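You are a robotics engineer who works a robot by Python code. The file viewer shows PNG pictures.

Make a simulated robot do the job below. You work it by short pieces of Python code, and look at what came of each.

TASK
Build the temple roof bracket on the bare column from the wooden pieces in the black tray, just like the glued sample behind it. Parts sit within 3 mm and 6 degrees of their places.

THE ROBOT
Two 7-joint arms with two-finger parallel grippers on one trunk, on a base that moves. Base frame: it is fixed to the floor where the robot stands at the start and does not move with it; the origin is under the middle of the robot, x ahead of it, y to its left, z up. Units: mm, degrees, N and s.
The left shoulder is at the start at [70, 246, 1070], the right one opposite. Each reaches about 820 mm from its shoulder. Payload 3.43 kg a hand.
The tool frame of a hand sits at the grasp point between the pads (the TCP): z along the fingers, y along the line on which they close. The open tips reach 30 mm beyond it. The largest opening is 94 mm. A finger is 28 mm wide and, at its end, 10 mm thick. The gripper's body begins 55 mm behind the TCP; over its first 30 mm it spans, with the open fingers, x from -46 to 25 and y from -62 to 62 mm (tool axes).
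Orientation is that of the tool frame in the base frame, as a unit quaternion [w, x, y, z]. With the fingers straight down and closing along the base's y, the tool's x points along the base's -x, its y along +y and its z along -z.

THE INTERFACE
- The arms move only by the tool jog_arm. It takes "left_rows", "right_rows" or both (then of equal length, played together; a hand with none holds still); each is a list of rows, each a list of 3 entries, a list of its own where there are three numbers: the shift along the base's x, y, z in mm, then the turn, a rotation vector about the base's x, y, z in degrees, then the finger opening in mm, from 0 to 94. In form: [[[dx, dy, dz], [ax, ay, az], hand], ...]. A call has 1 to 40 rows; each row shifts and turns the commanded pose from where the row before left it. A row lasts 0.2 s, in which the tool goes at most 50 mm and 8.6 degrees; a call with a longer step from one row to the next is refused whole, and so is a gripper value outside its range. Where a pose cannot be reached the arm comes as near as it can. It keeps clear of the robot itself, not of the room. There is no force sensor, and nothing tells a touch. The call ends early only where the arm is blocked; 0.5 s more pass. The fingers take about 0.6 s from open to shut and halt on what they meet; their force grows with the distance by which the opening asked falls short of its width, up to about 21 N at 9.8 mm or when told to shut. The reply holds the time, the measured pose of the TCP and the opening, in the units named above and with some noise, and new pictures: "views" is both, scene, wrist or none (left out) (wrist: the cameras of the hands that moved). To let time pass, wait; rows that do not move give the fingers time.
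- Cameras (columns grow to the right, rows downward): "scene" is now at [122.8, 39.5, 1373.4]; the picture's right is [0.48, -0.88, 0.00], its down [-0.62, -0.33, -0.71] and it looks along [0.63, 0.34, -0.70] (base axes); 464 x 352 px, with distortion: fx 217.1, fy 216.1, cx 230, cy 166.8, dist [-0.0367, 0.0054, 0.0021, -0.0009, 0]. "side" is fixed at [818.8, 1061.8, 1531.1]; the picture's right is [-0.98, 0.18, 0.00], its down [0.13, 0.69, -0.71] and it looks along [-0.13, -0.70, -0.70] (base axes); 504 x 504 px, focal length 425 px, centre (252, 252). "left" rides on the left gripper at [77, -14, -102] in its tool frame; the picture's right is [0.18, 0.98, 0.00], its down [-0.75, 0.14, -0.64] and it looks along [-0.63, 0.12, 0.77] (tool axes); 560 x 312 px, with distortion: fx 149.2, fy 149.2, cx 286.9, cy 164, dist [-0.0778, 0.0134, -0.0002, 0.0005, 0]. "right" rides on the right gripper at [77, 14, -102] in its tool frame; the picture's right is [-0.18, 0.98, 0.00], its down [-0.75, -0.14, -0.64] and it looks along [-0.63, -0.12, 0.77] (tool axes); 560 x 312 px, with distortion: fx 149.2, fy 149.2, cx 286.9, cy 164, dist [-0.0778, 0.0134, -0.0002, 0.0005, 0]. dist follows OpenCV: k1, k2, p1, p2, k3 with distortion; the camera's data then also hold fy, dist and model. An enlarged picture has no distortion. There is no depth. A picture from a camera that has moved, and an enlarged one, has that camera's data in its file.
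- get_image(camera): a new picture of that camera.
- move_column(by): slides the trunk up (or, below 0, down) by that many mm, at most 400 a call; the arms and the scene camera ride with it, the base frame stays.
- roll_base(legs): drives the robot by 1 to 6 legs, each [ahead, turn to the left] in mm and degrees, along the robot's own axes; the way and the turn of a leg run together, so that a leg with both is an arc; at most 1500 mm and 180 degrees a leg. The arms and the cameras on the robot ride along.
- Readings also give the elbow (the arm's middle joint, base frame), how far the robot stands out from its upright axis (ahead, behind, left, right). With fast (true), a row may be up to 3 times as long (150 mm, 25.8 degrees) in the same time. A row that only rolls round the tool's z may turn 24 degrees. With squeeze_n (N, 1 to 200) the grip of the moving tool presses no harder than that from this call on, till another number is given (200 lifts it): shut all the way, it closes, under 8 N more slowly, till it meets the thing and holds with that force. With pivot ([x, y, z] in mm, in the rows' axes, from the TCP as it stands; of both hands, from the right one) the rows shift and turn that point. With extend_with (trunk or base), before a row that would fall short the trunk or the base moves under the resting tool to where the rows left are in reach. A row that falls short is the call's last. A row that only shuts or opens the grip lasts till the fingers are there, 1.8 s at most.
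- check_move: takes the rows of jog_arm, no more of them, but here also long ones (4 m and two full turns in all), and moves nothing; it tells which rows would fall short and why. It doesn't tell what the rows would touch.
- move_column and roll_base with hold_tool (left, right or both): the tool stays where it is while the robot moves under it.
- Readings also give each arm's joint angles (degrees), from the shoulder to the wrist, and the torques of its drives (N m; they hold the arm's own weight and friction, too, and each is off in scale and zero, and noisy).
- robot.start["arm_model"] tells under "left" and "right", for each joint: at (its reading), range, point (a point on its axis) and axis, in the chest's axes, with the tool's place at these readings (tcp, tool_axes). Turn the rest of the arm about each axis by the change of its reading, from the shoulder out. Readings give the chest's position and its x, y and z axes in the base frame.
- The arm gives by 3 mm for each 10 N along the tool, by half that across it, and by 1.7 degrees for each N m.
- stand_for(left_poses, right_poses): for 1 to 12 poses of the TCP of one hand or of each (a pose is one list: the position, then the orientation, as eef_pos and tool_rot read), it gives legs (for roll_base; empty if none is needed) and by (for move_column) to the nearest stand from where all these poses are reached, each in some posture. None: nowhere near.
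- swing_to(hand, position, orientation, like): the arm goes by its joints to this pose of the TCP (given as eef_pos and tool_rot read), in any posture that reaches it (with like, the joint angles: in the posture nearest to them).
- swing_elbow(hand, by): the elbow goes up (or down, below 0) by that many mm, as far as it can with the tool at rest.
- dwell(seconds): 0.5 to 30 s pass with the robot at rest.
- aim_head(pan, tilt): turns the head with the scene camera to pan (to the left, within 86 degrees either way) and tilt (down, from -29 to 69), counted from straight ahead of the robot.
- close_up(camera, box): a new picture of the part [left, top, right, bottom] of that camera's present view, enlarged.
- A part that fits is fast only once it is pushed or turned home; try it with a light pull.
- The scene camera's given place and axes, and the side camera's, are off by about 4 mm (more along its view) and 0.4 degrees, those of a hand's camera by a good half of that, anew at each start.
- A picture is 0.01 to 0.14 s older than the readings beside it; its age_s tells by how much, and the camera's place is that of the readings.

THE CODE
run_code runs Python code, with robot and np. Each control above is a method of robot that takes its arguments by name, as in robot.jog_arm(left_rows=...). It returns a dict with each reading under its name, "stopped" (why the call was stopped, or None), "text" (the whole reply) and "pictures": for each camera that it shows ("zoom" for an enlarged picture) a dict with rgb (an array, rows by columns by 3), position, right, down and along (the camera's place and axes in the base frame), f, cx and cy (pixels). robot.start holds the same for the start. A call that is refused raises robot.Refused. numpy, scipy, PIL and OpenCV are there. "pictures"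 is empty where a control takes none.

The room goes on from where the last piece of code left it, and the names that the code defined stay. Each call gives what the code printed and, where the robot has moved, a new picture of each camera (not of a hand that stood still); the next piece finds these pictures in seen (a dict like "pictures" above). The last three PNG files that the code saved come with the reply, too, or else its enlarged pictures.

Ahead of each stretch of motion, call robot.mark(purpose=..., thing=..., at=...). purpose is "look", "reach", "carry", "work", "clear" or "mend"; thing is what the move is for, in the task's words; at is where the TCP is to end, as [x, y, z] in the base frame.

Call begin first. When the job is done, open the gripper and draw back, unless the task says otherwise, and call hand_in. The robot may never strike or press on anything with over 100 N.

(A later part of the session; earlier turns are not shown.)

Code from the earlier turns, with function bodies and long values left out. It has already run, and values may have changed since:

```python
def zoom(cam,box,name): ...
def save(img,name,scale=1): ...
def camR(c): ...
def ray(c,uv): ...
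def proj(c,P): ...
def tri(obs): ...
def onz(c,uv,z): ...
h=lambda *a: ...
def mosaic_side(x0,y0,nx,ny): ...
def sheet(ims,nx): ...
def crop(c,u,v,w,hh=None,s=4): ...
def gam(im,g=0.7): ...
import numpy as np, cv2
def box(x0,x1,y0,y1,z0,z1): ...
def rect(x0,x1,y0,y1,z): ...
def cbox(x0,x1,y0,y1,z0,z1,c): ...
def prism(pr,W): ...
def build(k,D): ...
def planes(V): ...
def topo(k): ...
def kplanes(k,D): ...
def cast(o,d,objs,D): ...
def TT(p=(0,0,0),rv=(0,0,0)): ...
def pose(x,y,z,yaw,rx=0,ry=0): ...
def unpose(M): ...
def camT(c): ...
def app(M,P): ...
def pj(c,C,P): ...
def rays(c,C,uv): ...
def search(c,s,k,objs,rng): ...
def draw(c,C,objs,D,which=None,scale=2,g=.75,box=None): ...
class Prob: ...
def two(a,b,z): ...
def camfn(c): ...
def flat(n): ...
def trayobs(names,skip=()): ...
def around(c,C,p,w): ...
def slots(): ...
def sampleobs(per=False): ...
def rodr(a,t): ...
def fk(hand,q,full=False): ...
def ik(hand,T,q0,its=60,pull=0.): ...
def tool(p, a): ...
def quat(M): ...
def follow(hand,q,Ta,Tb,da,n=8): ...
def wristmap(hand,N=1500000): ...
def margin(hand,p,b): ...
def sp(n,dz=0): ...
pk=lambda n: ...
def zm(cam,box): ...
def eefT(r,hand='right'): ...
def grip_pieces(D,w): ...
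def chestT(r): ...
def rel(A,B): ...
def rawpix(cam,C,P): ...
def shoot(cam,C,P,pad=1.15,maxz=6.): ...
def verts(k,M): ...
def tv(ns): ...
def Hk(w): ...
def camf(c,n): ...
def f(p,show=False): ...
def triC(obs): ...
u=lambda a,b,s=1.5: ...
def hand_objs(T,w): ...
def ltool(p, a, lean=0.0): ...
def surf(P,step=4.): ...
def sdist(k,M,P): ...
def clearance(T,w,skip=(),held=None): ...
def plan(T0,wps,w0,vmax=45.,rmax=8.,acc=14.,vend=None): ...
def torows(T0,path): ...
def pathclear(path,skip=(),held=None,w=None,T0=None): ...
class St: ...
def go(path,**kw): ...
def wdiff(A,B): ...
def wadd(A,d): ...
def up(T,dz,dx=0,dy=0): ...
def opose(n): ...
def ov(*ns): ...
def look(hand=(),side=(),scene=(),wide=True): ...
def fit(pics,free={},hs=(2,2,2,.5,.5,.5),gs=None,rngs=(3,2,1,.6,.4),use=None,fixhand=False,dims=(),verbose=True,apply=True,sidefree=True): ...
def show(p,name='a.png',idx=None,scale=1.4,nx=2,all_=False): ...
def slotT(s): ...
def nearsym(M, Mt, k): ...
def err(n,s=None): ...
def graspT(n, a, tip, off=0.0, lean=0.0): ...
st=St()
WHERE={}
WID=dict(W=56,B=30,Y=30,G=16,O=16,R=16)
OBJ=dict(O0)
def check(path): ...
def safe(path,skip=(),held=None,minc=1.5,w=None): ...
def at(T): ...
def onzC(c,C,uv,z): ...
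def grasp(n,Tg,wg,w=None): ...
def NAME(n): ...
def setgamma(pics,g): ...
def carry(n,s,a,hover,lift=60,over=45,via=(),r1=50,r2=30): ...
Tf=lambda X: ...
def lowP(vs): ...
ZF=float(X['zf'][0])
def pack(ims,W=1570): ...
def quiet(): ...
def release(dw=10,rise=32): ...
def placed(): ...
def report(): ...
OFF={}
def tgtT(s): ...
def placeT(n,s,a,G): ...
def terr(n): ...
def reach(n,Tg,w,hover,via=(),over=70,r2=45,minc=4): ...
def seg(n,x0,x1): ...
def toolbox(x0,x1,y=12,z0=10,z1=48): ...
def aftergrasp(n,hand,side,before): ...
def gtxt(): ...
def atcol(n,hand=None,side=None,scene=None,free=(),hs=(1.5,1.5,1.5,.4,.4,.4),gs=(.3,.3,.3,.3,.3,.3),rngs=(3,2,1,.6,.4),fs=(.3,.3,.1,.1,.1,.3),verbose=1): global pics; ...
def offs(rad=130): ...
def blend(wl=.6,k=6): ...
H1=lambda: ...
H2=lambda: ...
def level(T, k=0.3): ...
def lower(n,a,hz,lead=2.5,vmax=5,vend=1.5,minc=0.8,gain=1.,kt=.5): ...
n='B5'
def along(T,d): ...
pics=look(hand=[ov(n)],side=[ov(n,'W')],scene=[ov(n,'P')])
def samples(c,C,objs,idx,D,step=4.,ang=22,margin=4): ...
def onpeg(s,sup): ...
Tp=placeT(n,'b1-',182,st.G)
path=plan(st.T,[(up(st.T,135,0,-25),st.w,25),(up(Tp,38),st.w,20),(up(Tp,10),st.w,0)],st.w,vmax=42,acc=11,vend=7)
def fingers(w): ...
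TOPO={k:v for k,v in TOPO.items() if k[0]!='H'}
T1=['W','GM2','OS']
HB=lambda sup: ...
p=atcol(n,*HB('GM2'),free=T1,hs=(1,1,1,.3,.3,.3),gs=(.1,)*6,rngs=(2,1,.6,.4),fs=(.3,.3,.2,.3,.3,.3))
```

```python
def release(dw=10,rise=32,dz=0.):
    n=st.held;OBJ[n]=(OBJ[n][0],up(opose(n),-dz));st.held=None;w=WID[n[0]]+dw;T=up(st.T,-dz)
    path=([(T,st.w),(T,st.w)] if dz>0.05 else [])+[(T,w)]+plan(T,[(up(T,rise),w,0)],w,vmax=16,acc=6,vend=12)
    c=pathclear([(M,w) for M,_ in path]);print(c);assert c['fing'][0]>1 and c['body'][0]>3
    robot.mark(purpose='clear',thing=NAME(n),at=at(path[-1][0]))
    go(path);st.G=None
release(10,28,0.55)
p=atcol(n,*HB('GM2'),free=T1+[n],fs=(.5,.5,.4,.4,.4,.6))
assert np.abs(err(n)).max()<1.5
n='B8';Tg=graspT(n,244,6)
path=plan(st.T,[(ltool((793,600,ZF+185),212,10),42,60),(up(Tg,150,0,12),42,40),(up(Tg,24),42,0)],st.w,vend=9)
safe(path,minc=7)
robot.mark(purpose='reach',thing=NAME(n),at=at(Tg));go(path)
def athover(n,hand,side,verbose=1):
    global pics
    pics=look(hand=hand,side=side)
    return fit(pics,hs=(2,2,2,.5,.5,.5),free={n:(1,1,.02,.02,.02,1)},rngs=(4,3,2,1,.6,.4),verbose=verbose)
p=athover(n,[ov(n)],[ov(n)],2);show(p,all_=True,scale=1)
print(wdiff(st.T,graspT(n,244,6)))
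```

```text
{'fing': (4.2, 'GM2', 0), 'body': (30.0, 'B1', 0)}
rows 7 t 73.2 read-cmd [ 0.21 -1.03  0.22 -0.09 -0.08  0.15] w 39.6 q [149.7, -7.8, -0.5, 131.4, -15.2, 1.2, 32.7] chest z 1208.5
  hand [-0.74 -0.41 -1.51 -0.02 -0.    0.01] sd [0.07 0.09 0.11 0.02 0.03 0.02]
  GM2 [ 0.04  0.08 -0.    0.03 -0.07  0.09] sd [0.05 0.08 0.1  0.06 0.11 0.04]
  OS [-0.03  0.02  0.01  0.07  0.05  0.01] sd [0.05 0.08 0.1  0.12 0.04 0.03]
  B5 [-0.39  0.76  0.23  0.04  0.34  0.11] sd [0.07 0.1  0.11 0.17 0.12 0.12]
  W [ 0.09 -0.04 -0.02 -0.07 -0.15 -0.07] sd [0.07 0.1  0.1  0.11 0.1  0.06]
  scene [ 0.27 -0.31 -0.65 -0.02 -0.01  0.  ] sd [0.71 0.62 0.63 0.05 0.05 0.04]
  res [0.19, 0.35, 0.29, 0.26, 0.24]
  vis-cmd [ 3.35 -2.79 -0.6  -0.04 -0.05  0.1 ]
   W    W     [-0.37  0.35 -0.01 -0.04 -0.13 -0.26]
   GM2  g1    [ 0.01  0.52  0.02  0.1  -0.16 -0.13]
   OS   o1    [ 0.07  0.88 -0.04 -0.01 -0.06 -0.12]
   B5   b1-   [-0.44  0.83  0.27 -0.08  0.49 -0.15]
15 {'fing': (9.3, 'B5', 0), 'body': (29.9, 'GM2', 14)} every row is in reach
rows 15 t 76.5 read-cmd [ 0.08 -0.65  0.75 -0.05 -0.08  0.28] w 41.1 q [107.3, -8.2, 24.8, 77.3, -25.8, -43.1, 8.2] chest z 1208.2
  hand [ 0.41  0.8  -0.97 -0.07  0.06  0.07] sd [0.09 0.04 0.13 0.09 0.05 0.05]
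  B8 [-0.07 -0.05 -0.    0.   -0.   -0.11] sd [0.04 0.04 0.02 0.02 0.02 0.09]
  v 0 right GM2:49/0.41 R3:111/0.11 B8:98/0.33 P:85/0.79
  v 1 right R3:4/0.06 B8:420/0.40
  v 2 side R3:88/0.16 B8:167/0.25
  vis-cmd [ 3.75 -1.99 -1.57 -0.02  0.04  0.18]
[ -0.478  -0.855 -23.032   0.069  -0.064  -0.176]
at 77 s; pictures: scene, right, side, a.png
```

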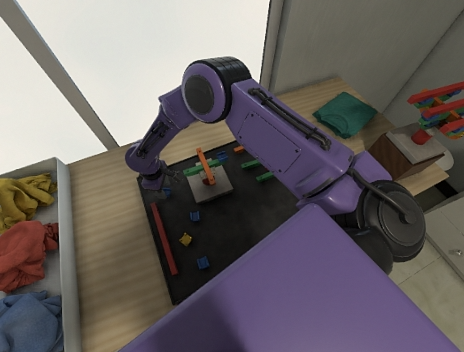

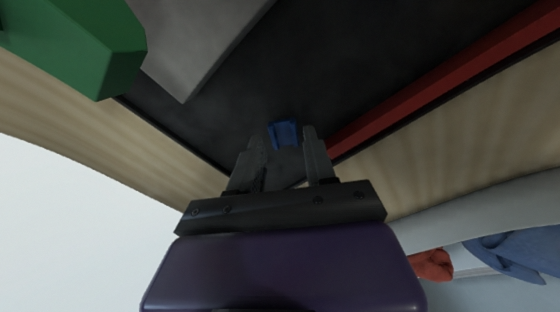

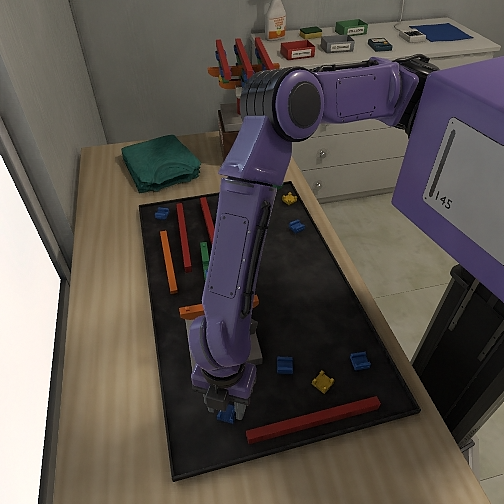

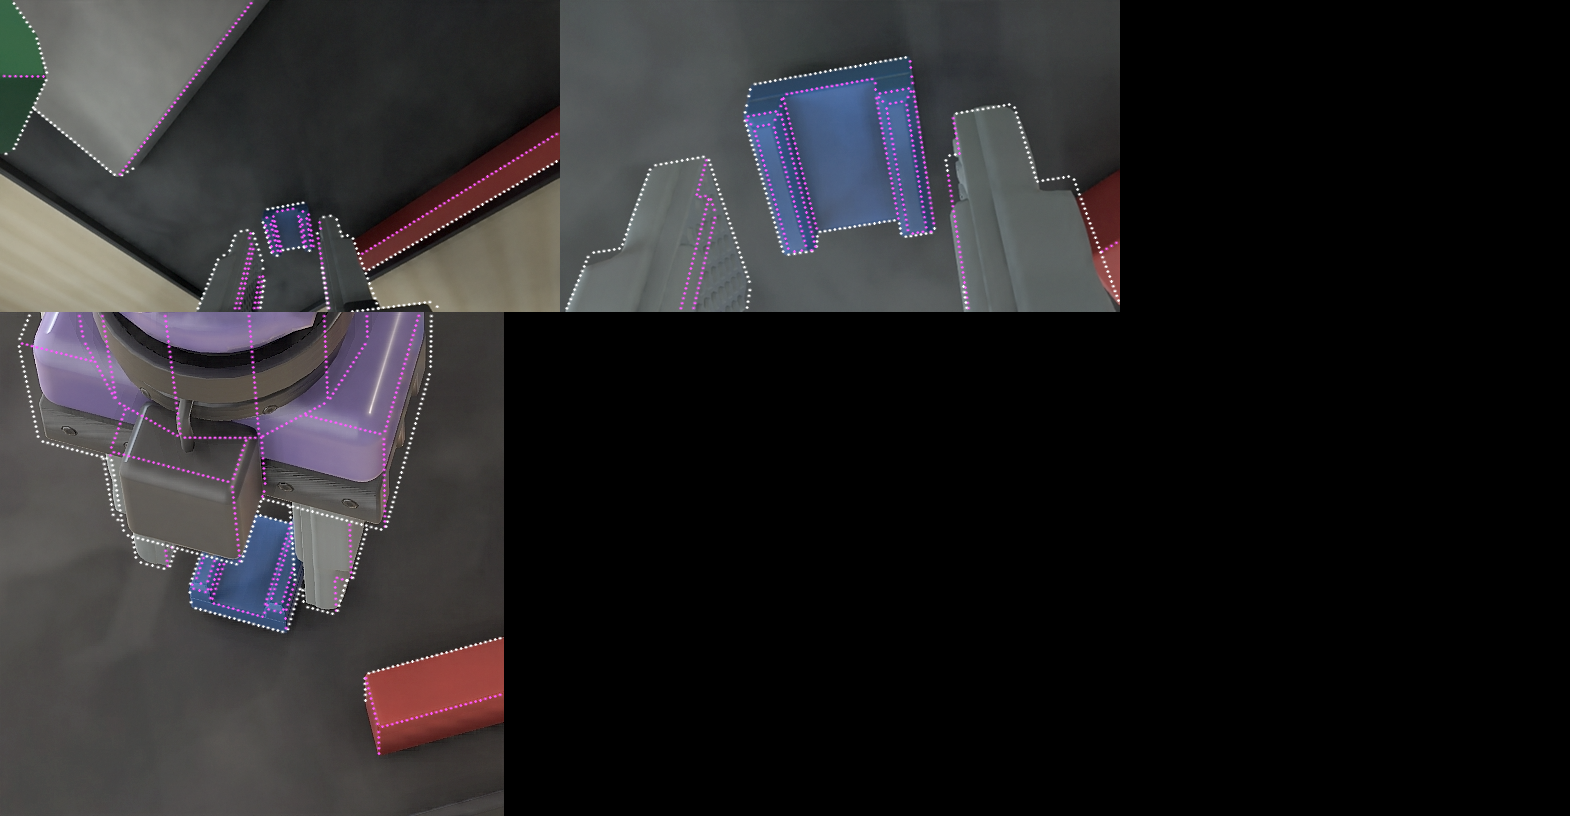

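```python
EXP=np.array([3.5,-1.6,-.3,0,-.05,0])
def carry(n,s,a,hover,lift=60,over=45,via=(),r1=50,r2=30,ld=(0,0),minc=1.5):
    Tp=placeT(n,s,a,st.G);WHERE[n]=s
    Tq=wadd(Tp,wdiff(st.cmd,st.T)-EXP)
    wps=[(up(st.T,lift,*ld),st.w,r1)]+[(T,st.w,r) for T,r in via]+[(up(Tq,over),st.w,r2),(up(Tq,hover),st.w,0)]
    path=plan(st.T,wps,st.w,vmax=42,acc=11,vend=7)
    safe(path,held=(n,st.G),w=st.wr,minc=minc)
    robot.mark(purpose='carry',thing=NAME(n),at=at(Tp))
    go(path);st.T=wadd(st.cmd,EXP)
before=OBJ[n][1].copy()
grasp(n,graspT(n,244,5.5),24.5)
p=aftergrasp(n,[ov(n)],[ov(n)],before)
onpeg('b1+','GM2')
carry(n,'b1+',272,9.5,lift=155,over=36,r1=25,r2=20)
T1=['W','GM2','OS','B5']
HB=lambda:([ov(n),np.r_[ov(n),ov('W')]],[np.r_[ov(n),ov('W')]],[np.r_[ov(n),ov('W')]])
FS_=(.2,.2,.05,.05,.05,.2)
p=atcol(n,*HB(),free=T1,hs=(2.5,2.5,2.5,.5,.5,.5),rngs=(4,3,2,1,.6,.4),verbose=2,fs=FS_);show(p,scale=1.3)
```

```text
5 {'fing': (5.5, 'tray', 4), 'body': (12.9, 'GM2', 2)} every row is in reach
rows 6 t 78.3 read-cmd [ 0.56 -0.29  0.99 -0.02  0.04 -0.21] w 29.8 q [103.8, -9.1, 23.4, 74.7, -26.4, -41.6, 7.9] chest z 1208.2
  hand [ 0.36 -0.67  0.25 -0.01 -0.03 -0.52] sd [0.13 0.15 0.19 0.2  0.17 0.12]
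  grip [ 0.75 -0.09 -0.11  0.1  -0.44  0.04] sd [0.11 0.07 0.14 0.2  0.17 0.1 ]
  res [0.21, 0.42, 0.2]
  vis-cmd [ 4.11 -2.66 -1.33 -0.03  0.01 -0.34]
G [-0.75 -0.09 35.61 -0.09 -0.44 -0.04] moved [ 0.79 -0.04  0.14  0.43 -0.13 -0.47]
target b1+ [ 0.09  0.48  0.12 -0.13]
13 {'fing': (11.3, 'tray', 0), 'body': (13.5, 'GM2', 0), 'held': (2.6, 'GM2', 12)} every row is in reach
rows 13 t 81.4 read-cmd [ 0.18 -1.65  1.52  0.11  0.2   0.15] w 29.8 q [129.2, 13.8, 27.7, 105.3, -36.6, -48.1, -14.7] chest z 1209.5
  hand [-0.09 -0.76 -0.24 -0.1   0.2   0.19] sd [0.05 0.06 0.11 0.04 0.04 0.03]
  GM2 [0.1  0.01 0.01 0.01 0.01 0.09] sd [0.05 0.07 0.05 0.05 0.05 0.04]
  OS [ 0.01 -0.08  0.01 -0.01  0.03 -0.02] sd [0.05 0.05 0.04 0.05 0.04 0.03]
  B5 [ 0.05 -0.12  0.    0.    0.   -0.1 ] sd [0.1  0.07 0.05 0.05 0.05 0.17]
  grip [ 0.13 -0.04 -0.27 -0.01  0.12  0.03] sd [0.06 0.06 0.08 0.16 0.13 0.09]
  W [ 0.12  0.08 -0.01 -0.    0.    0.09] sd [0.06 0.07 0.05 0.05 0.05 0.09]
  scene [ 0.18 -0.48 -0.37 -0.02 -0.   -0.02] sd [0.72 0.76 0.69 0.06 0.06 0.05]
  v 0 right GM2:124/0.22 OS:211/0.13 R3:80/0.21 B5:41/0.25 B6:64/0.50 B7:65/0.47 B8:74/0.21 Y2:20/0.37 W:155/0.52 P:103/0.41
  v 1 right GM2:39/0.25 R3:14/1.06 B8:346/0.41
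  v 2 right GM2:126/0.17 OS:244/0.14 R3:89/0.19 B5:4/0.18 B6:73/0.42 B8:76/0.18 Y2:30/0.36 W:172/0.45 P:101/0.40
  v 3 side GM2:56/0.22 OS:194/0.19 B8:205/0.36 W:12/0.32 P:124/0.55
  v 4 scene GM2:124/0.21 OL:15/0.08 OS:172/0.16 B5:141/0.30 B8:4/0.87 W:158/0.43 P:110/0.58
  vis-cmd [ 3.41 -2.36 -0.54 -0.1   0.15  0.19]
G [-0.89 -0.13 35.87 -0.08 -0.32 -0.07] 
TO TARGET [-0.22 -0.68  9.   -0.21  0.21  0.21]
   W    W     [-0.25  0.43 -0.02 -0.04 -0.13 -0.17]
   GM2  g1    [ 0.11  0.53  0.03  0.11 -0.15 -0.05]
   OS   o1    [ 0.08  0.8  -0.04 -0.02 -0.03 -0.14]
   B5   b1-   [-0.4   0.7   0.27 -0.07  0.49 -0.25]
at 81 s; pictures: scene, right, side, a.png
```

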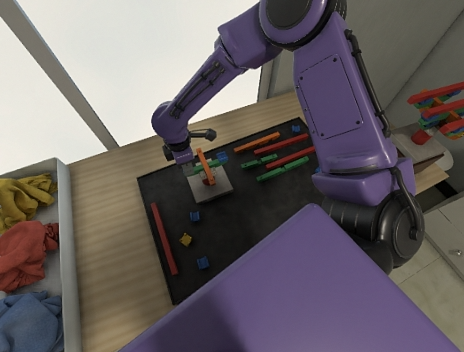

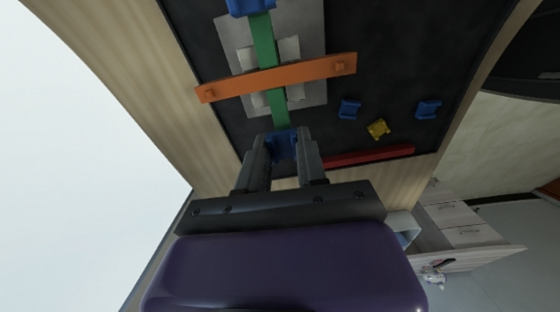

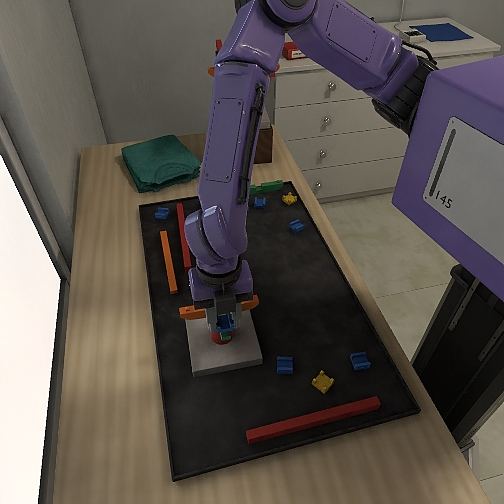

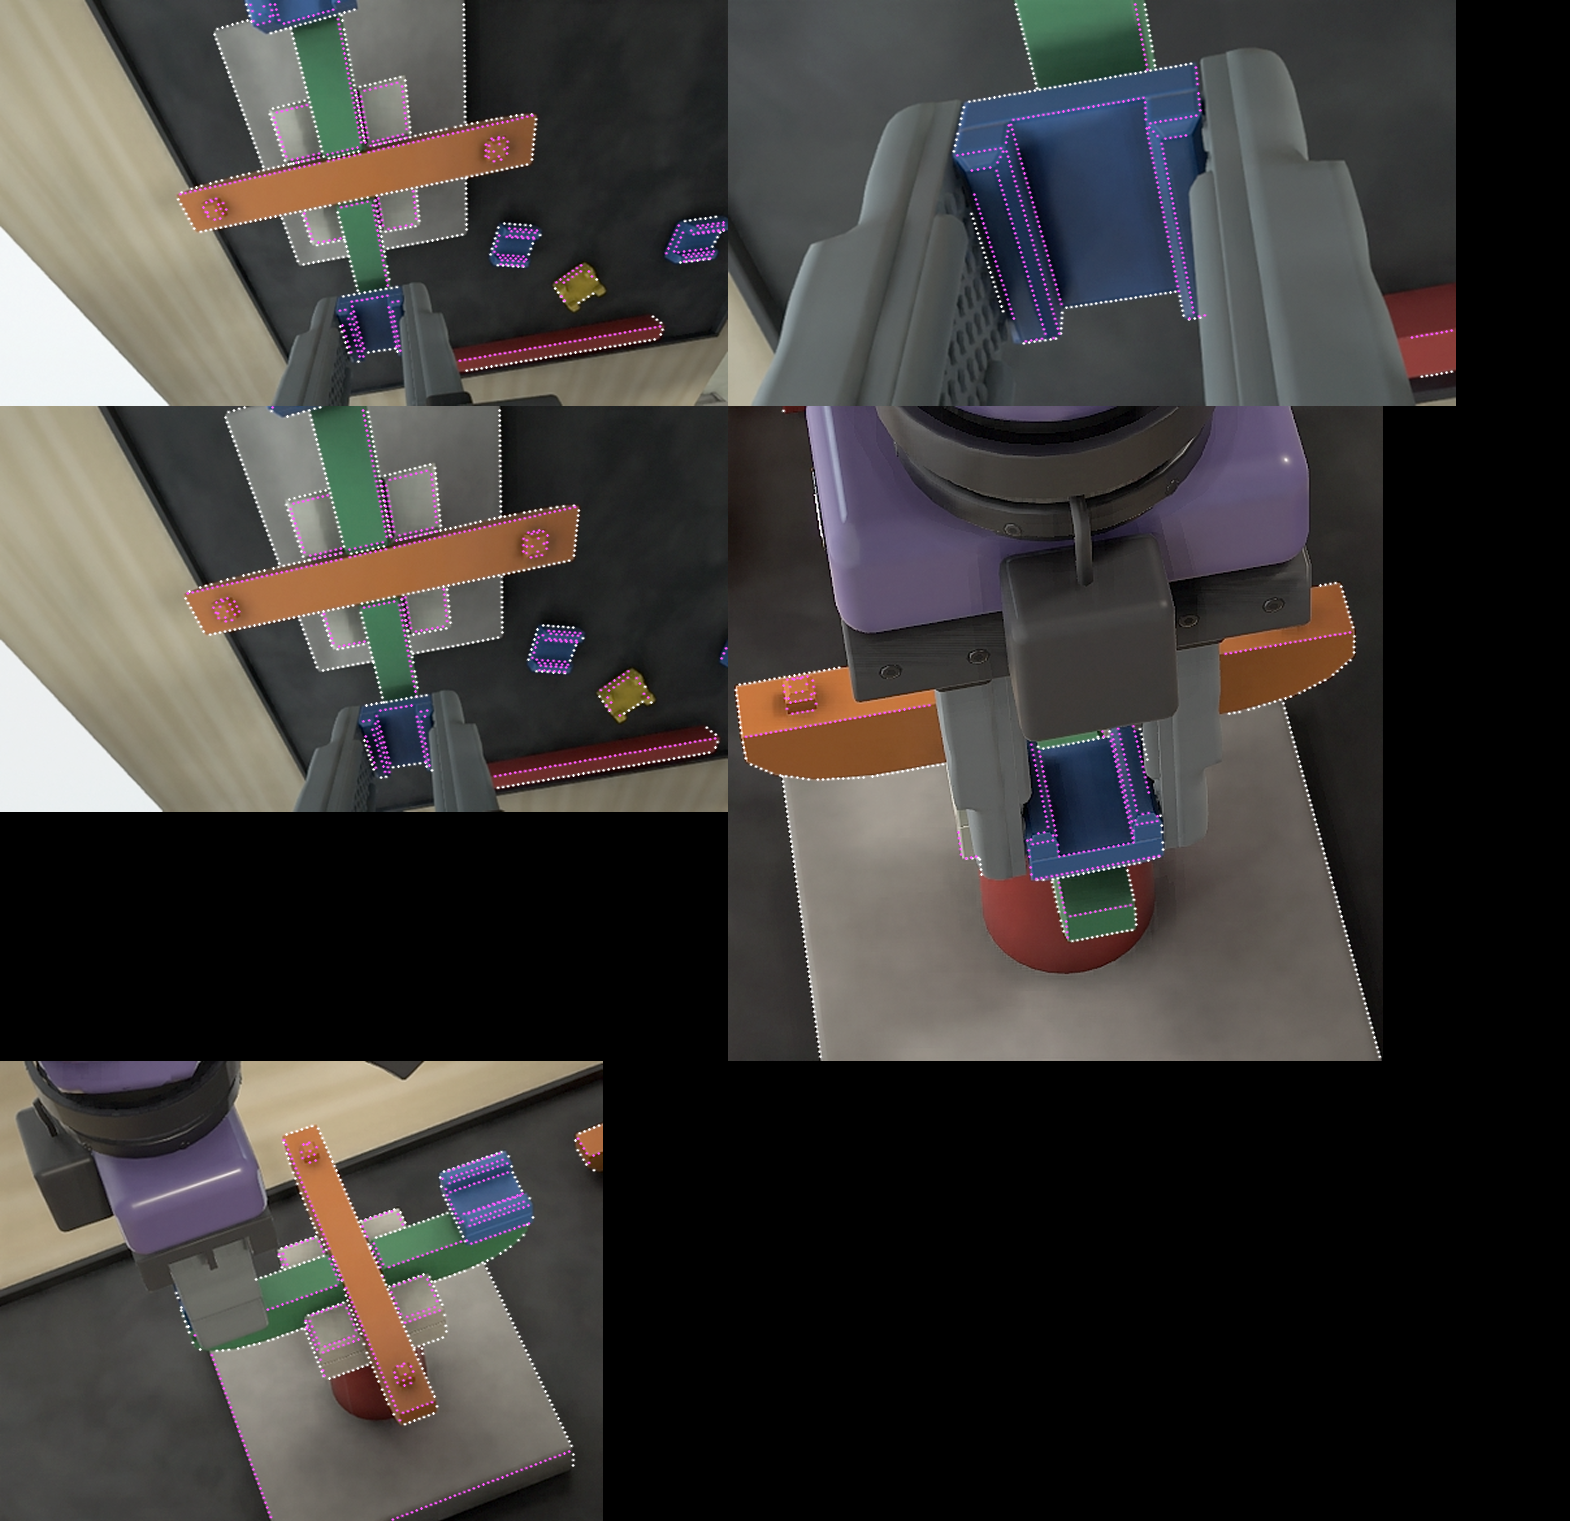

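```python
onpeg('b1+','GM2')
lower(n,272,3.2,lead=2,vmax=3,gain=.7)
FS2=(.3,.3,.2,.3,.3,.3)
p=atcol(n,*HB(),free=T1,hs=(1,1,1,.3,.3,.3),gs=(.1,)*6,rngs=(2,1,.6,.4),fs=FS2);quiet()
```

```text
target b1+ [ 0.1   0.48  0.14 -0.05]
{'fing': (8.9, 'GM2', 3), 'body': (30.0, 'B1', 0), 'held': (-2.7, 'GM2', 3)}
rows 4 t 82.3 read-cmd [ 0.59 -0.37  1.6  -0.08  0.22  0.23] w 29.8 q [128.3, 13.4, 27.6, 104.6, -36.9, -47.6, -14.8] chest z 1209.5
  hand [ 1.25  0.49  0.9  -0.13  0.09  0.15] sd [0.05 0.1  0.11 0.05 0.04 0.04]
  GM2 [-0.1   0.17 -0.02  0.08 -0.26 -0.82] sd [0.09 0.13 0.14 0.14 0.19 0.06]
  OS [ 0.02 -0.01  0.09 -0.14  0.02  0.01] sd [0.05 0.08 0.1  0.13 0.07 0.04]
  B5 [-0.73  0.06 -0.23  0.02 -0.19 -0.28] sd [0.17 0.11 0.18 0.27 0.26 0.25]
  grip [-0.02  0.    0.02 -0.01 -0.    0.01] sd [0.04 0.03 0.06 0.08 0.08 0.07]
  W [ 0.05  0.02  0.03 -0.03 -0.04 -0.02] sd [0.12 0.15 0.14 0.22 0.2  0.1 ]
  scene [ 0.05 -0.77 -0.82 -0.03 -0.   -0.07] sd [0.74 0.77 0.74 0.06 0.06 0.05]
  res [0.26, 0.37, 0.24, 0.28, 0.31]
  vis-cmd [ 4.66 -1.87  0.36 -0.23  0.24  0.34]
G [-0.87 -0.12 35.86 -0.07 -0.32 -0.07] 
TO TARGET [ 1.13  0.15  4.11 -0.23  0.19  0.19]
   W    W     [-0.2   0.45  0.   -0.08 -0.17 -0.19]
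   GM2  g1    [ 0.02  0.71  0.    0.18 -0.42 -0.87]
   OS   o1    [ 0.09  0.8   0.05 -0.16 -0.01 -0.13]
   B5   b1-   [-1.12  0.78  0.04 -0.06  0.3  -0.54]
at 82 s; pictures: scene, right, side, a.png
```

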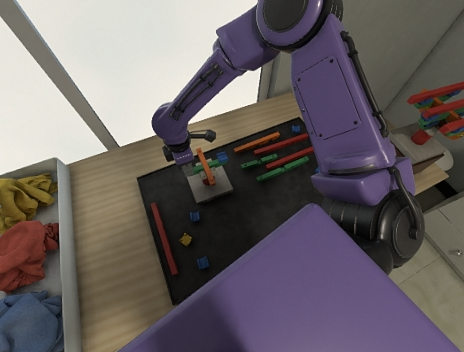

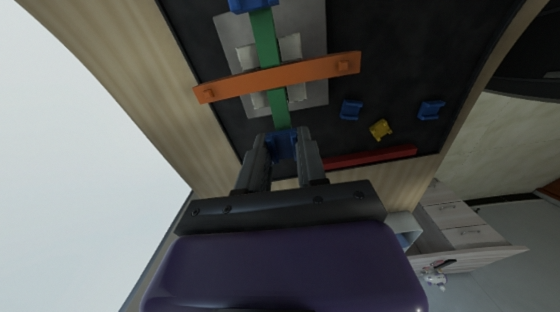

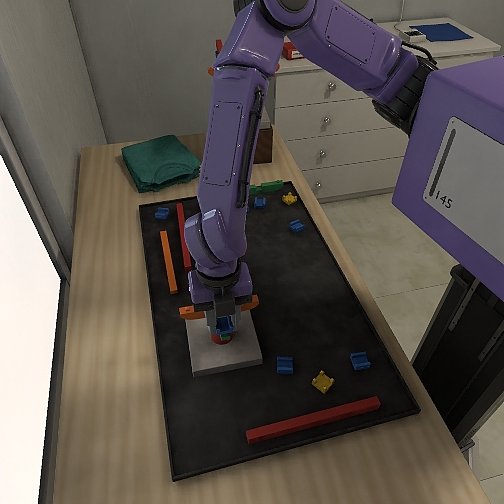

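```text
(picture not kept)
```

```python
OFF['b1+']=(-.1,.55,.1,-.1)
st.T=wadd(st.T,np.array([-.3,0,.1,0,0,0]))
lower(n,272,0.0,lead=99,vmax=3,gain=1,kt=.3)
p=atcol(n,*HB(),free=T1,hs=(1,1,1,.3,.3,.3),gs=(.1,)*6,rngs=(2,1,.6,.4),fs=(.5,.5,.2,.3,.3,.6));quiet()
```

```text
{'fing': (5.8, 'GM2', 3), 'body': (30.0, 'B1', 0), 'held': (-2.5, 'GM2', 0)}
rows 4 t 83.3 read-cmd [ 0.05 -0.49  3.36  0.34  0.11 -0.  ] w 29.8 q [128.1, 13.3, 27.2, 105.0, -37.6, -46.2, -14.4] chest z 1209.5
  hand [-0.23  0.41  0.04  0.34 -0.15 -0.3 ] sd [0.05 0.1  0.11 0.05 0.04 0.04]
  GM2 [-0.29  0.17  0.   -0.11  0.33  0.45] sd [0.08 0.14 0.14 0.15 0.15 0.06]
  OS [-0.04  0.05  0.05 -0.11  0.03 -0.16] sd [0.05 0.08 0.11 0.13 0.07 0.04]
  B5 [ 0.28  0.24  0.   -0.03  0.06 -0.26] sd [0.19 0.11 0.19 0.27 0.27 0.34]
  grip [ 0.01  0.   -0.01 -0.   -0.01  0.  ] sd [0.04 0.03 0.06 0.08 0.08 0.06]
  W [-0.04  0.24 -0.03  0.02 -0.09 -0.03] sd [0.14 0.16 0.14 0.23 0.21 0.11]
  scene [ 0.08 -0.25 -0.57 -0.01 -0.01 -0.01] sd [0.74 0.77 0.75 0.06 0.06 0.06]
  res [0.24, 0.37, 0.23, 0.3, 0.31]
  vis-cmd [ 4.12 -1.45  0.5   0.12  0.09  0.04]
G [-0.88 -0.12 35.87 -0.06 -0.33 -0.08] 
TO TARGET [-0.12  0.64  0.03  0.19 -0.03 -0.3 ]
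   W    W     [-0.23  0.69 -0.02 -0.06 -0.26 -0.22]
   GM2  g1    [-0.27  0.89  0.01  0.08 -0.09 -0.41]
   OS   o1    [ 0.06  0.85  0.1  -0.27  0.03 -0.29]
   B5   b1-   [-0.84  1.01  0.04 -0.09  0.36 -0.79]
at 83 s; pictures: scene, right, side, a.png
```

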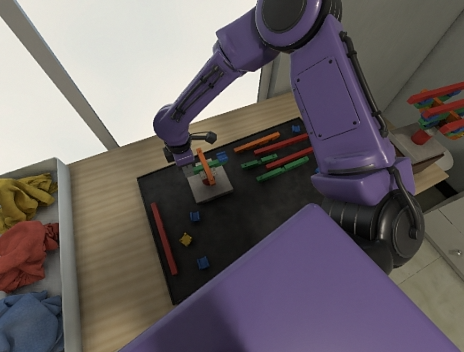

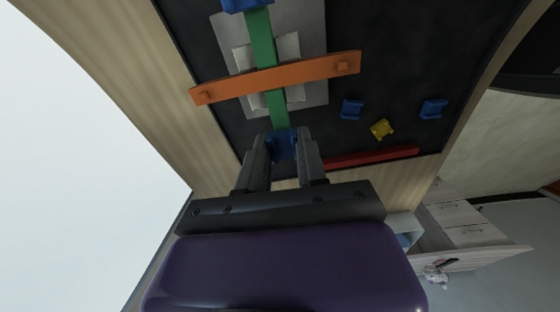

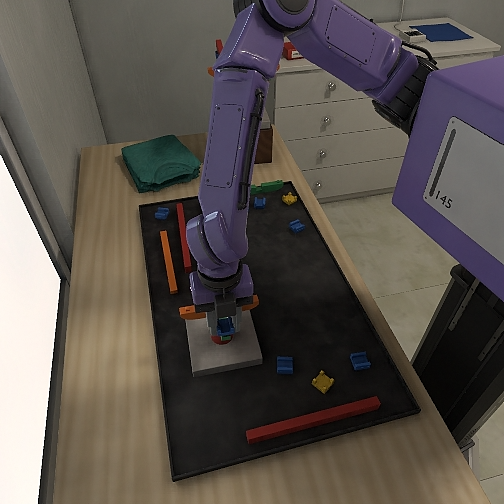

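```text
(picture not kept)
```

```python
release(10,27)
p=atcol(n,*HB(),free=T1+[n],fs=(.5,.5,.3,.3,.3,.6))
assert np.abs(err(n)).max()<1.6
n='Y2';Tg=graspT(n,216,5.5)
path=plan(st.T,[(up(tool(st.T[:3,3],258),6,-70,40),42,40),(up(Tg,110),42,50),(up(Tg,24),42,0)],st.w,vend=9)
safe(path,minc=6)
robot.mark(purpose='reach',thing=NAME(n),at=at(Tg));go(path)
p=athover(n,[ov(n)],[ov(n)],2);show(p,all_=True,scale=1)
print(wdiff(st.T,graspT(n,216,5.5)))
```

```text
{'fing': (4.8, 'B8', 0), 'body': (30.0, 'B1', 0)}
rows 5 t 85.0 read-cmd [ 0.05 -1.99  1.96  0.34  0.11 -0.  ] w 39.6 q [131.9, 14.8, 28.0, 106.6, -34.9, -49.3, -14.8] chest z 1209.5
  hand [-0.62 -1.52 -0.53  0.    0.01 -0.01] sd [0.05 0.14 0.13 0.06 0.04 0.03]
  GM2 [-0.02 -0.13  0.11  0.04 -0.01 -0.16] sd [0.07 0.12 0.14 0.12 0.14 0.05]
  OS [-0.01  0.01 -0.05  0.1  -0.02 -0.04] sd [0.05 0.09 0.11 0.13 0.06 0.04]
  B5 [-0.28 -0.21 -0.04  0.03  0.02 -0.1 ] sd [0.17 0.12 0.23 0.26 0.27 0.28]
  B8 [ 0.13 -0.21  0.03 -0.06  0.18  0.02] sd [0.06 0.09 0.12 0.15 0.17 0.08]
  W [-0.08 -0.17  0.03  0.06  0.06 -0.12] sd [0.11 0.15 0.13 0.21 0.18 0.1 ]
  scene [-0.02 -0.37 -0.48 -0.01 -0.01 -0.01] sd [0.74 0.75 0.7  0.06 0.06 0.05]
  res [0.25, 0.35, 0.23, 0.29, 0.31]
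  vis-cmd [ 3.5  -2.98 -0.03  0.12  0.1   0.03]
   W    W     [-0.31  0.53  0.01  0.01 -0.2  -0.34]
   GM2  g1    [-0.29  0.76  0.12  0.13 -0.1  -0.57]
   OS   o1    [ 0.05  0.87  0.05 -0.18  0.   -0.33]
   B5   b1-   [-1.12  0.81  0.   -0.07  0.38 -0.89]
   B8   b1+   [-0.1   0.98  0.16  0.13  0.16 -0.37]
13 {'fing': (10.6, 'Y2', 12), 'body': (30.0, 'B1', 0)} every row is in reach
rows 13 t 88.6 read-cmd [-0.28 -0.51  3.23 -0.14 -0.26 -0.07] w 41.5 q [117.2, -12.0, 33.4, 113.8, -70.8, -29.1, 89.6] chest z 1209.8
  hand [ 0.61  0.51 -0.14 -0.22  0.01 -0.06] sd [0.11 0.11 0.1  0.12 0.11 0.04]
  Y2 [-0.06 -0.07 -0.   -0.   -0.   -0.06] sd [0.04 0.04 0.02 0.02 0.02 0.09]
  v 0 right R3:87/0.06 B6:49/0.33 B7:192/0.34 Y2:46/0.25 P:46/1.69
  v 1 right R3:4/1.11 B6:7/2.02 Y2:356/0.45
  v 2 side R3:199/0.20 B6:165/0.49 B7:47/0.31 Y2:140/0.19
  vis-cmd [ 4.11 -2.46 -0.17 -0.07 -0.03 -0.03]
[ -0.67   -0.583 -23.865   0.217  -0.011  -0.004]
at 89 s; pictures: scene, right, side, a.png
```

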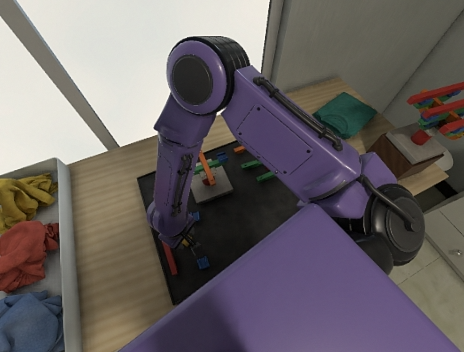

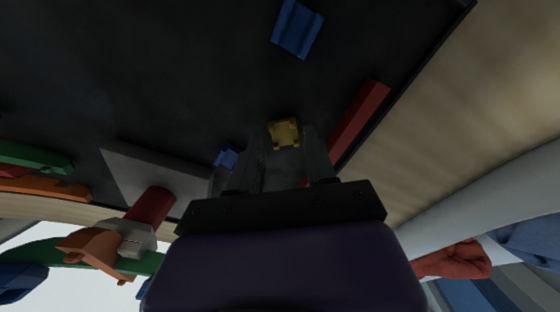

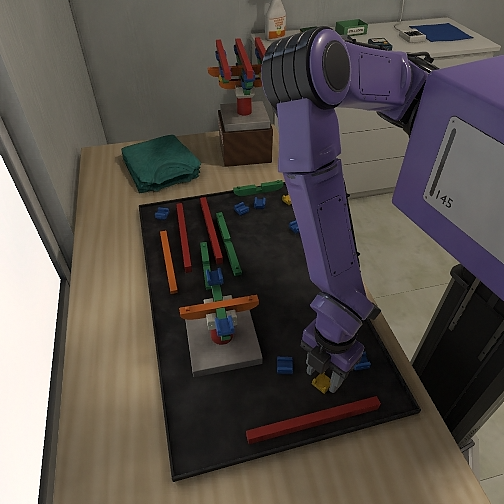

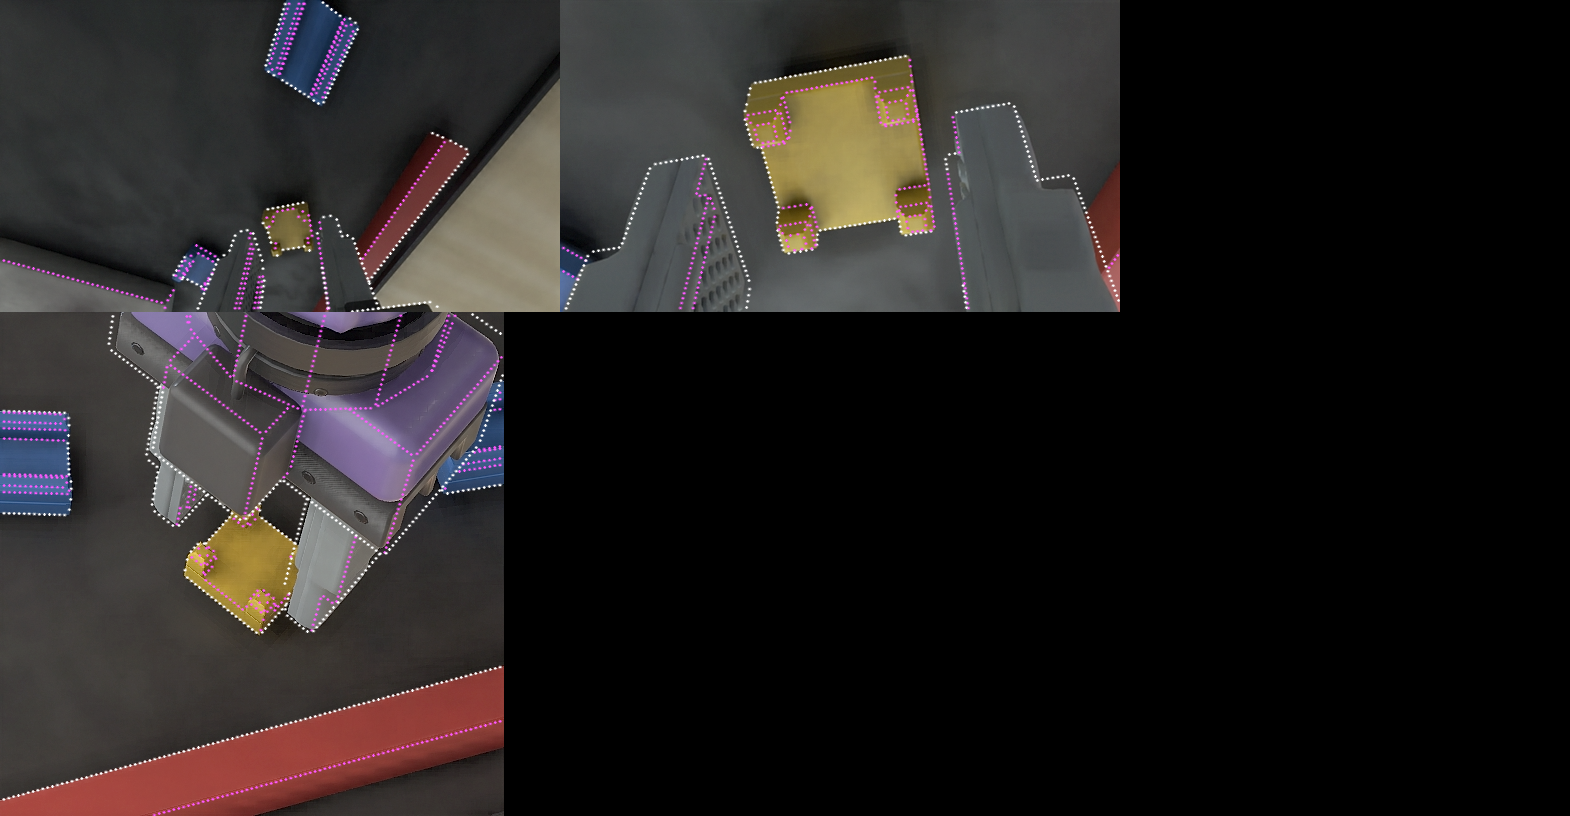

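```python
before=OBJ[n][1].copy()
grasp(n,graspT(n,216,5.5),24.5)
p=aftergrasp(n,[ov(n)],[ov(n)],before)
onpeg('y+','OS')
EXP=np.array([3.6,-1.8,-.3,0,0,0])
carry(n,'y+',272,9.5,lift=172,over=42,r1=50,r2=24)
T1=['W','GM2','OS','B5','B8']
p=atcol(n,*HB(),free=T1,hs=(2.5,2.5,2.5,.5,.5,.5),rngs=(4,3,2,1,.6,.4),verbose=1,fs=FS_);show(p,scale=1.2,idx=[1,2,3,4])
```

```text
5 {'fing': (5.5, 'tray', 4), 'body': (30.0, 'B1', 0)} every row is in reach
rows 6 t 90.4 read-cmd [ 1.49 -0.03  2.49 -0.06  0.33 -0.07] w 30.0 q [111.3, -10.7, 32.7, 110.9, -76.3, -30.8, 92.7] chest z 1209.0
  hand [ 0.4   0.39 -0.37  0.03  0.35  0.  ] sd [0.07 0.07 0.1  0.12 0.11 0.04]
  grip [-0.22  0.06  0.97 -0.21  0.7   0.01] sd [0.07 0.06 0.08 0.18 0.15 0.09]
  res [0.21, 0.38, 0.28]
  vis-cmd [ 4.51 -2.07 -0.54 -0.04  0.32 -0.03]
G [-0.22 -0.06 34.53 -0.21 -0.7  -0.01] moved [ 0.41  0.49  0.59  0.61 -0.09  0.01]
target y+ [ 0.05  0.6   0.05 -0.33]
17 {'fing': (10.9, 'tray', 0), 'body': (30.0, 'B1', 0), 'held': (3.3, 'OS', 16)} every row is in reach
rows 17 t 94.3 read-cmd [ 2.64 -0.25  2.48 -0.04 -0.11  0.14] w 30.0 q [112.3, 38.3, 47.5, 96.7, -54.2, -72.4, -9.0] chest z 1208.7
  hand [ 0.69 -0.02  0.45 -0.13 -0.16  0.16] sd [0.04 0.06 0.09 0.04 0.04 0.03]
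  GM2 [-0.05 -0.03 -0.   -0.01  0.01 -0.02] sd [0.03 0.05 0.04 0.04 0.05 0.04]
  OS [ 0.03 -0.02 -0.01  0.03 -0.03 -0.05] sd [0.06 0.03 0.03 0.05 0.04 0.03]
  B5 [-0.18  0.18  0.04  0.    0.01  0.  ] sd [0.04 0.05 0.04 0.05 0.05 0.12]
  B8 [-0.04 -0.    0.01 -0.    0.   -0.09] sd [0.03 0.05 0.04 0.05 0.05 0.12]
  grip [-0.02  0.01  0.13 -0.1  -0.31  0.01] sd [0.06 0.06 0.08 0.16 0.11 0.08]
  W [-0.05 -0.15 -0.02  0.    0.01  0.01] sd [0.04 0.04 0.04 0.05 0.05 0.06]
  scene [ 0.09 -0.27 -0.34 -0.01  0.    0.06] sd [0.68 0.59 0.62 0.04 0.05 0.04]
  res [0.32, 0.4, 0.32, 0.31, 0.25]
  vis-cmd [ 4.29 -1.82  0.15 -0.13 -0.16  0.16]
G [-0.24 -0.07 34.4  -0.31 -0.39 -0.02] 
TO TARGET [ 0.69  0.04 10.08 -0.2   0.1   0.17]
   W    W     [-0.36  0.38 -0.01  0.01 -0.19 -0.34]
   GM2  g1    [-0.34  0.73  0.12  0.12 -0.09 -0.59]
   OS   o1    [ 0.08  0.84  0.04 -0.15 -0.02 -0.37]
   B5   b1-   [-1.3   0.99  0.04 -0.06  0.39 -0.89]
   B8   b1+   [-0.14  0.97  0.18  0.13  0.16 -0.46]
at 94 s; pictures: scene, right, side, a.png
```

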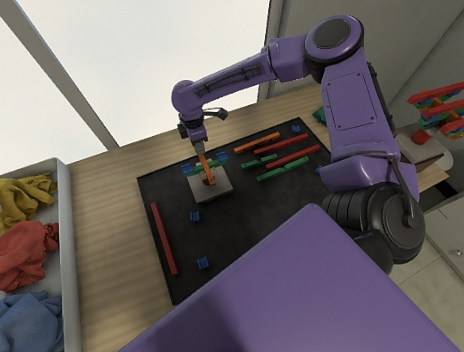

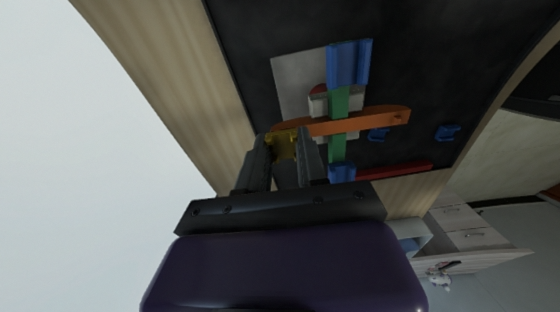

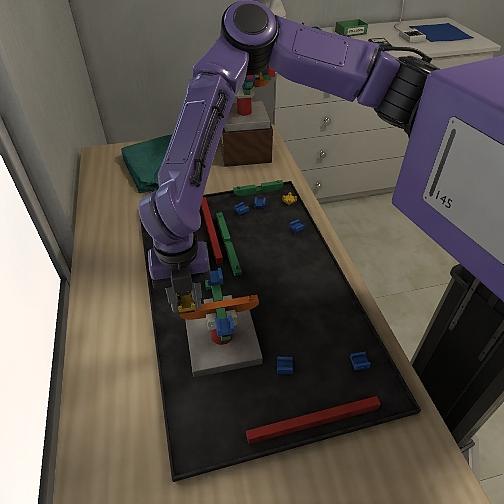

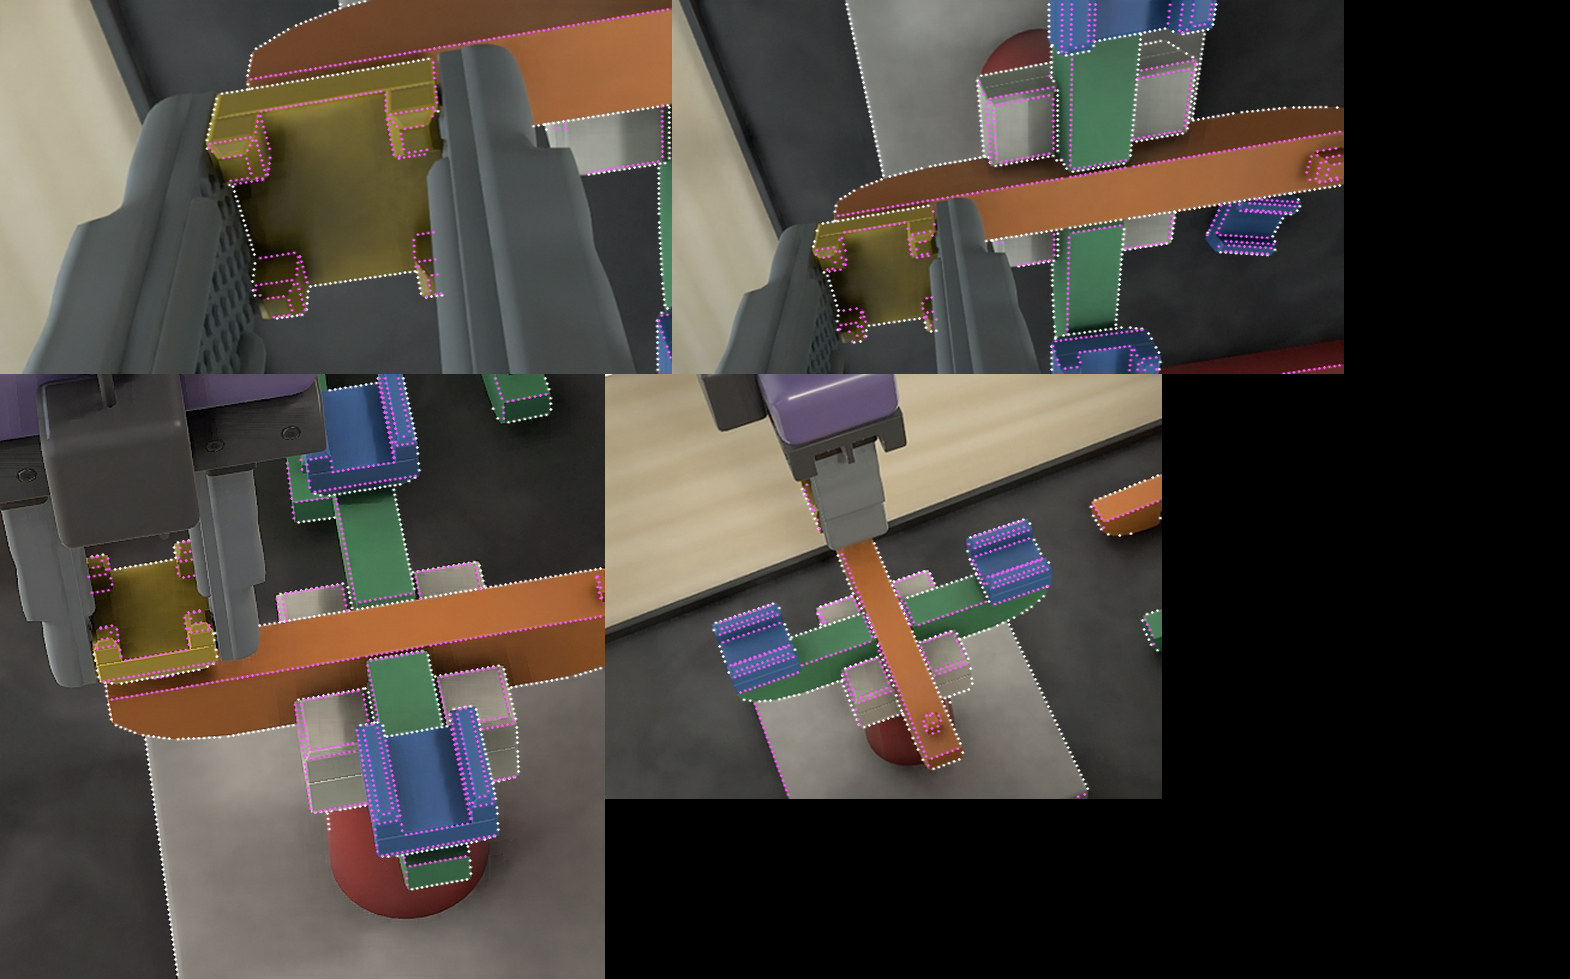

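```python
onpeg('y+','OS');OFF['y+']=(OFF['y+'][0]-.1,OFF['y+'][1],OFF['y+'][2],-.15)
lower(n,272,3.0,lead=2.5,vmax=4,gain=.9,vend=2.5)
p=atcol(n,*HB(),free=T1,hs=(1,1,1,.3,.3,.3),gs=(.1,)*6,rngs=(2,1,.6,.4),fs=FS2);quiet()
```

```text
target y+ [ 0.07  0.51  0.06 -0.37]
{'fing': (7.2, 'OS', 3), 'body': (30.0, 'B1', 0), 'held': (-2.7, 'OS', 3)}
rows 4 t 95.4 read-cmd [ 1.07 -0.85  2.44  0.02 -0.06  0.14] w 30.0 q [111.7, 38.3, 47.0, 96.9, -55.1, -71.2, -9.1] chest z 1208.7
  hand [-0.73 -0.68 -0.72 -0.13  0.1  -0.03] sd [0.04 0.09 0.11 0.05 0.04 0.03]
  GM2 [-0.05  0.01  0.04 -0.04  0.17  0.  ] sd [0.06 0.09 0.09 0.1  0.14 0.04]
  OS [-0.32  0.1   0.05  0.23  0.04 -0.19] sd [0.07 0.06 0.08 0.1  0.06 0.04]
  B5 [-0.04  0.16  0.14  0.07  0.21 -0.1 ] sd [0.07 0.09 0.1  0.21 0.2  0.14]
  B8 [-0.04  0.05  0.07 -0.03  0.12 -0.02] sd [0.07 0.09 0.09 0.21 0.2  0.14]
  grip [-0.07  0.03 -0.08 -0.01 -0.03 -0.02] sd [0.04 0.03 0.06 0.09 0.08 0.06]
  W [-0.11  0.05  0.02  0.07  0.2  -0.04] sd [0.06 0.07 0.08 0.09 0.1  0.06]
  scene [-0.11 -0.44 -0.2  -0.03 -0.    0.01] sd [0.7  0.61 0.65 0.05 0.05 0.04]
  res [0.29, 0.42, 0.29, 0.29, 0.27]
  vis-cmd [ 3.56 -2.5  -0.57 -0.26 -0.06  0.13]
G [-0.31 -0.09 34.49 -0.32 -0.35  0.01] 
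TO TARGET [-0.71 -0.64  2.2  -0.26  0.17 -0.05]
   W    W     [-0.47  0.44  0.01  0.09  0.01 -0.38]
   GM2  g1    [-0.39  0.74  0.16  0.09  0.08 -0.59]
   OS   o1    [-0.23  0.95  0.09  0.08  0.01 -0.56]
   B5   b1-   [-1.33  1.15  0.17  0.01  0.59 -0.99]
   B8   b1+   [-0.17  1.02  0.24  0.11  0.28 -0.48]
at 95 s; pictures: scene, right, side, a.png
```

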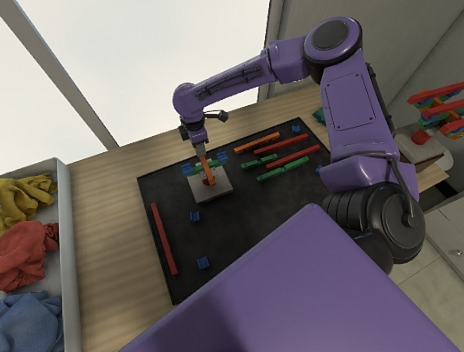

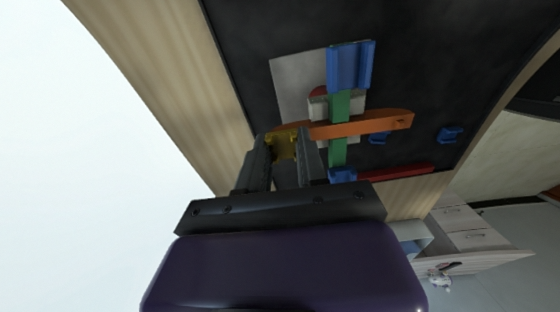

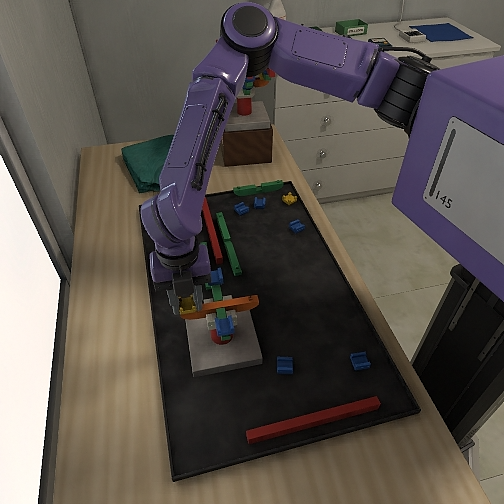

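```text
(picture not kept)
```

```python
OFF['y+']=(-.1,.4,.08,-.1)
st.T=wadd(st.T,np.array([.3,.27,.3,0,0,0]))
lower(n,272,0.0,lead=99,vmax=3,gain=1,kt=.5,vend=2.5)
p=atcol(n,*HB(),free=T1,hs=(1,1,1,.3,.3,.3),gs=(.1,)*6,rngs=(2,1,.6,.4),fs=FS2);quiet()
```

```text
{'fing': (4.3, 'OS', 1), 'body': (30.0, 'B1', 0), 'held': (-1.2, 'OS', 0)}
rows 2 t 96.2 read-cmd [ 1.99  0.14  0.72  0.06 -0.14  0.2 ] w 30.0 q [111.4, 38.4, 47.1, 96.7, -55.5, -70.5, -9.4] chest z 1208.7
  hand [ 0.35 -0.18 -0.11  0.24 -0.1  -0.04] sd [0.05 0.09 0.11 0.05 0.05 0.04]
  GM2 [ 0.01  0.01 -0.01  0.   -0.06 -0.03] sd [0.07 0.09 0.09 0.1  0.18 0.05]
  OS [ 0.02 -0.09  0.32 -0.06  0.64 -0.21] sd [0.08 0.06 0.08 0.11 0.07 0.04]
  B5 [-0.03  0.02 -0.01  0.11  0.07  0.05] sd [0.07 0.09 0.1  0.22 0.19 0.14]
  B8 [-0.02  0.04  0.04 -0.02  0.08 -0.06] sd [0.08 0.09 0.1  0.21 0.21 0.15]
  grip [ 0.01 -0.01 -0.   -0.   -0.   -0.  ] sd [0.04 0.03 0.06 0.09 0.08 0.06]
  W [-0.03  0.04  0.01  0.07  0.05 -0.01] sd [0.06 0.07 0.08 0.09 0.1  0.06]
  scene [-0.02 -0.04 -0.55 -0.   -0.01  0.05] sd [0.71 0.61 0.66 0.05 0.05 0.04]
  res [0.3, 0.44, 0.32, 0.27, 0.29]
  vis-cmd [ 4.21 -2.41 -0.38 -0.02 -0.16  0.1 ]
G [-0.3  -0.09 34.49 -0.32 -0.35  0.01] 
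TO TARGET [ 0.4  -0.06 -0.11  0.11 -0.02 -0.04]
   W    W     [-0.5   0.48  0.02  0.16  0.06 -0.39]
   GM2  g1    [-0.38  0.76  0.15  0.08  0.02 -0.62]
   OS   o1    [-0.21  0.86  0.41  0.04  0.65 -0.77]
   B5   b1-   [-1.36  1.17  0.17  0.12  0.66 -0.94]
   B8   b1+   [-0.19  1.06  0.29  0.09  0.37 -0.54]
at 96 s; pictures: scene, side, a.png
```

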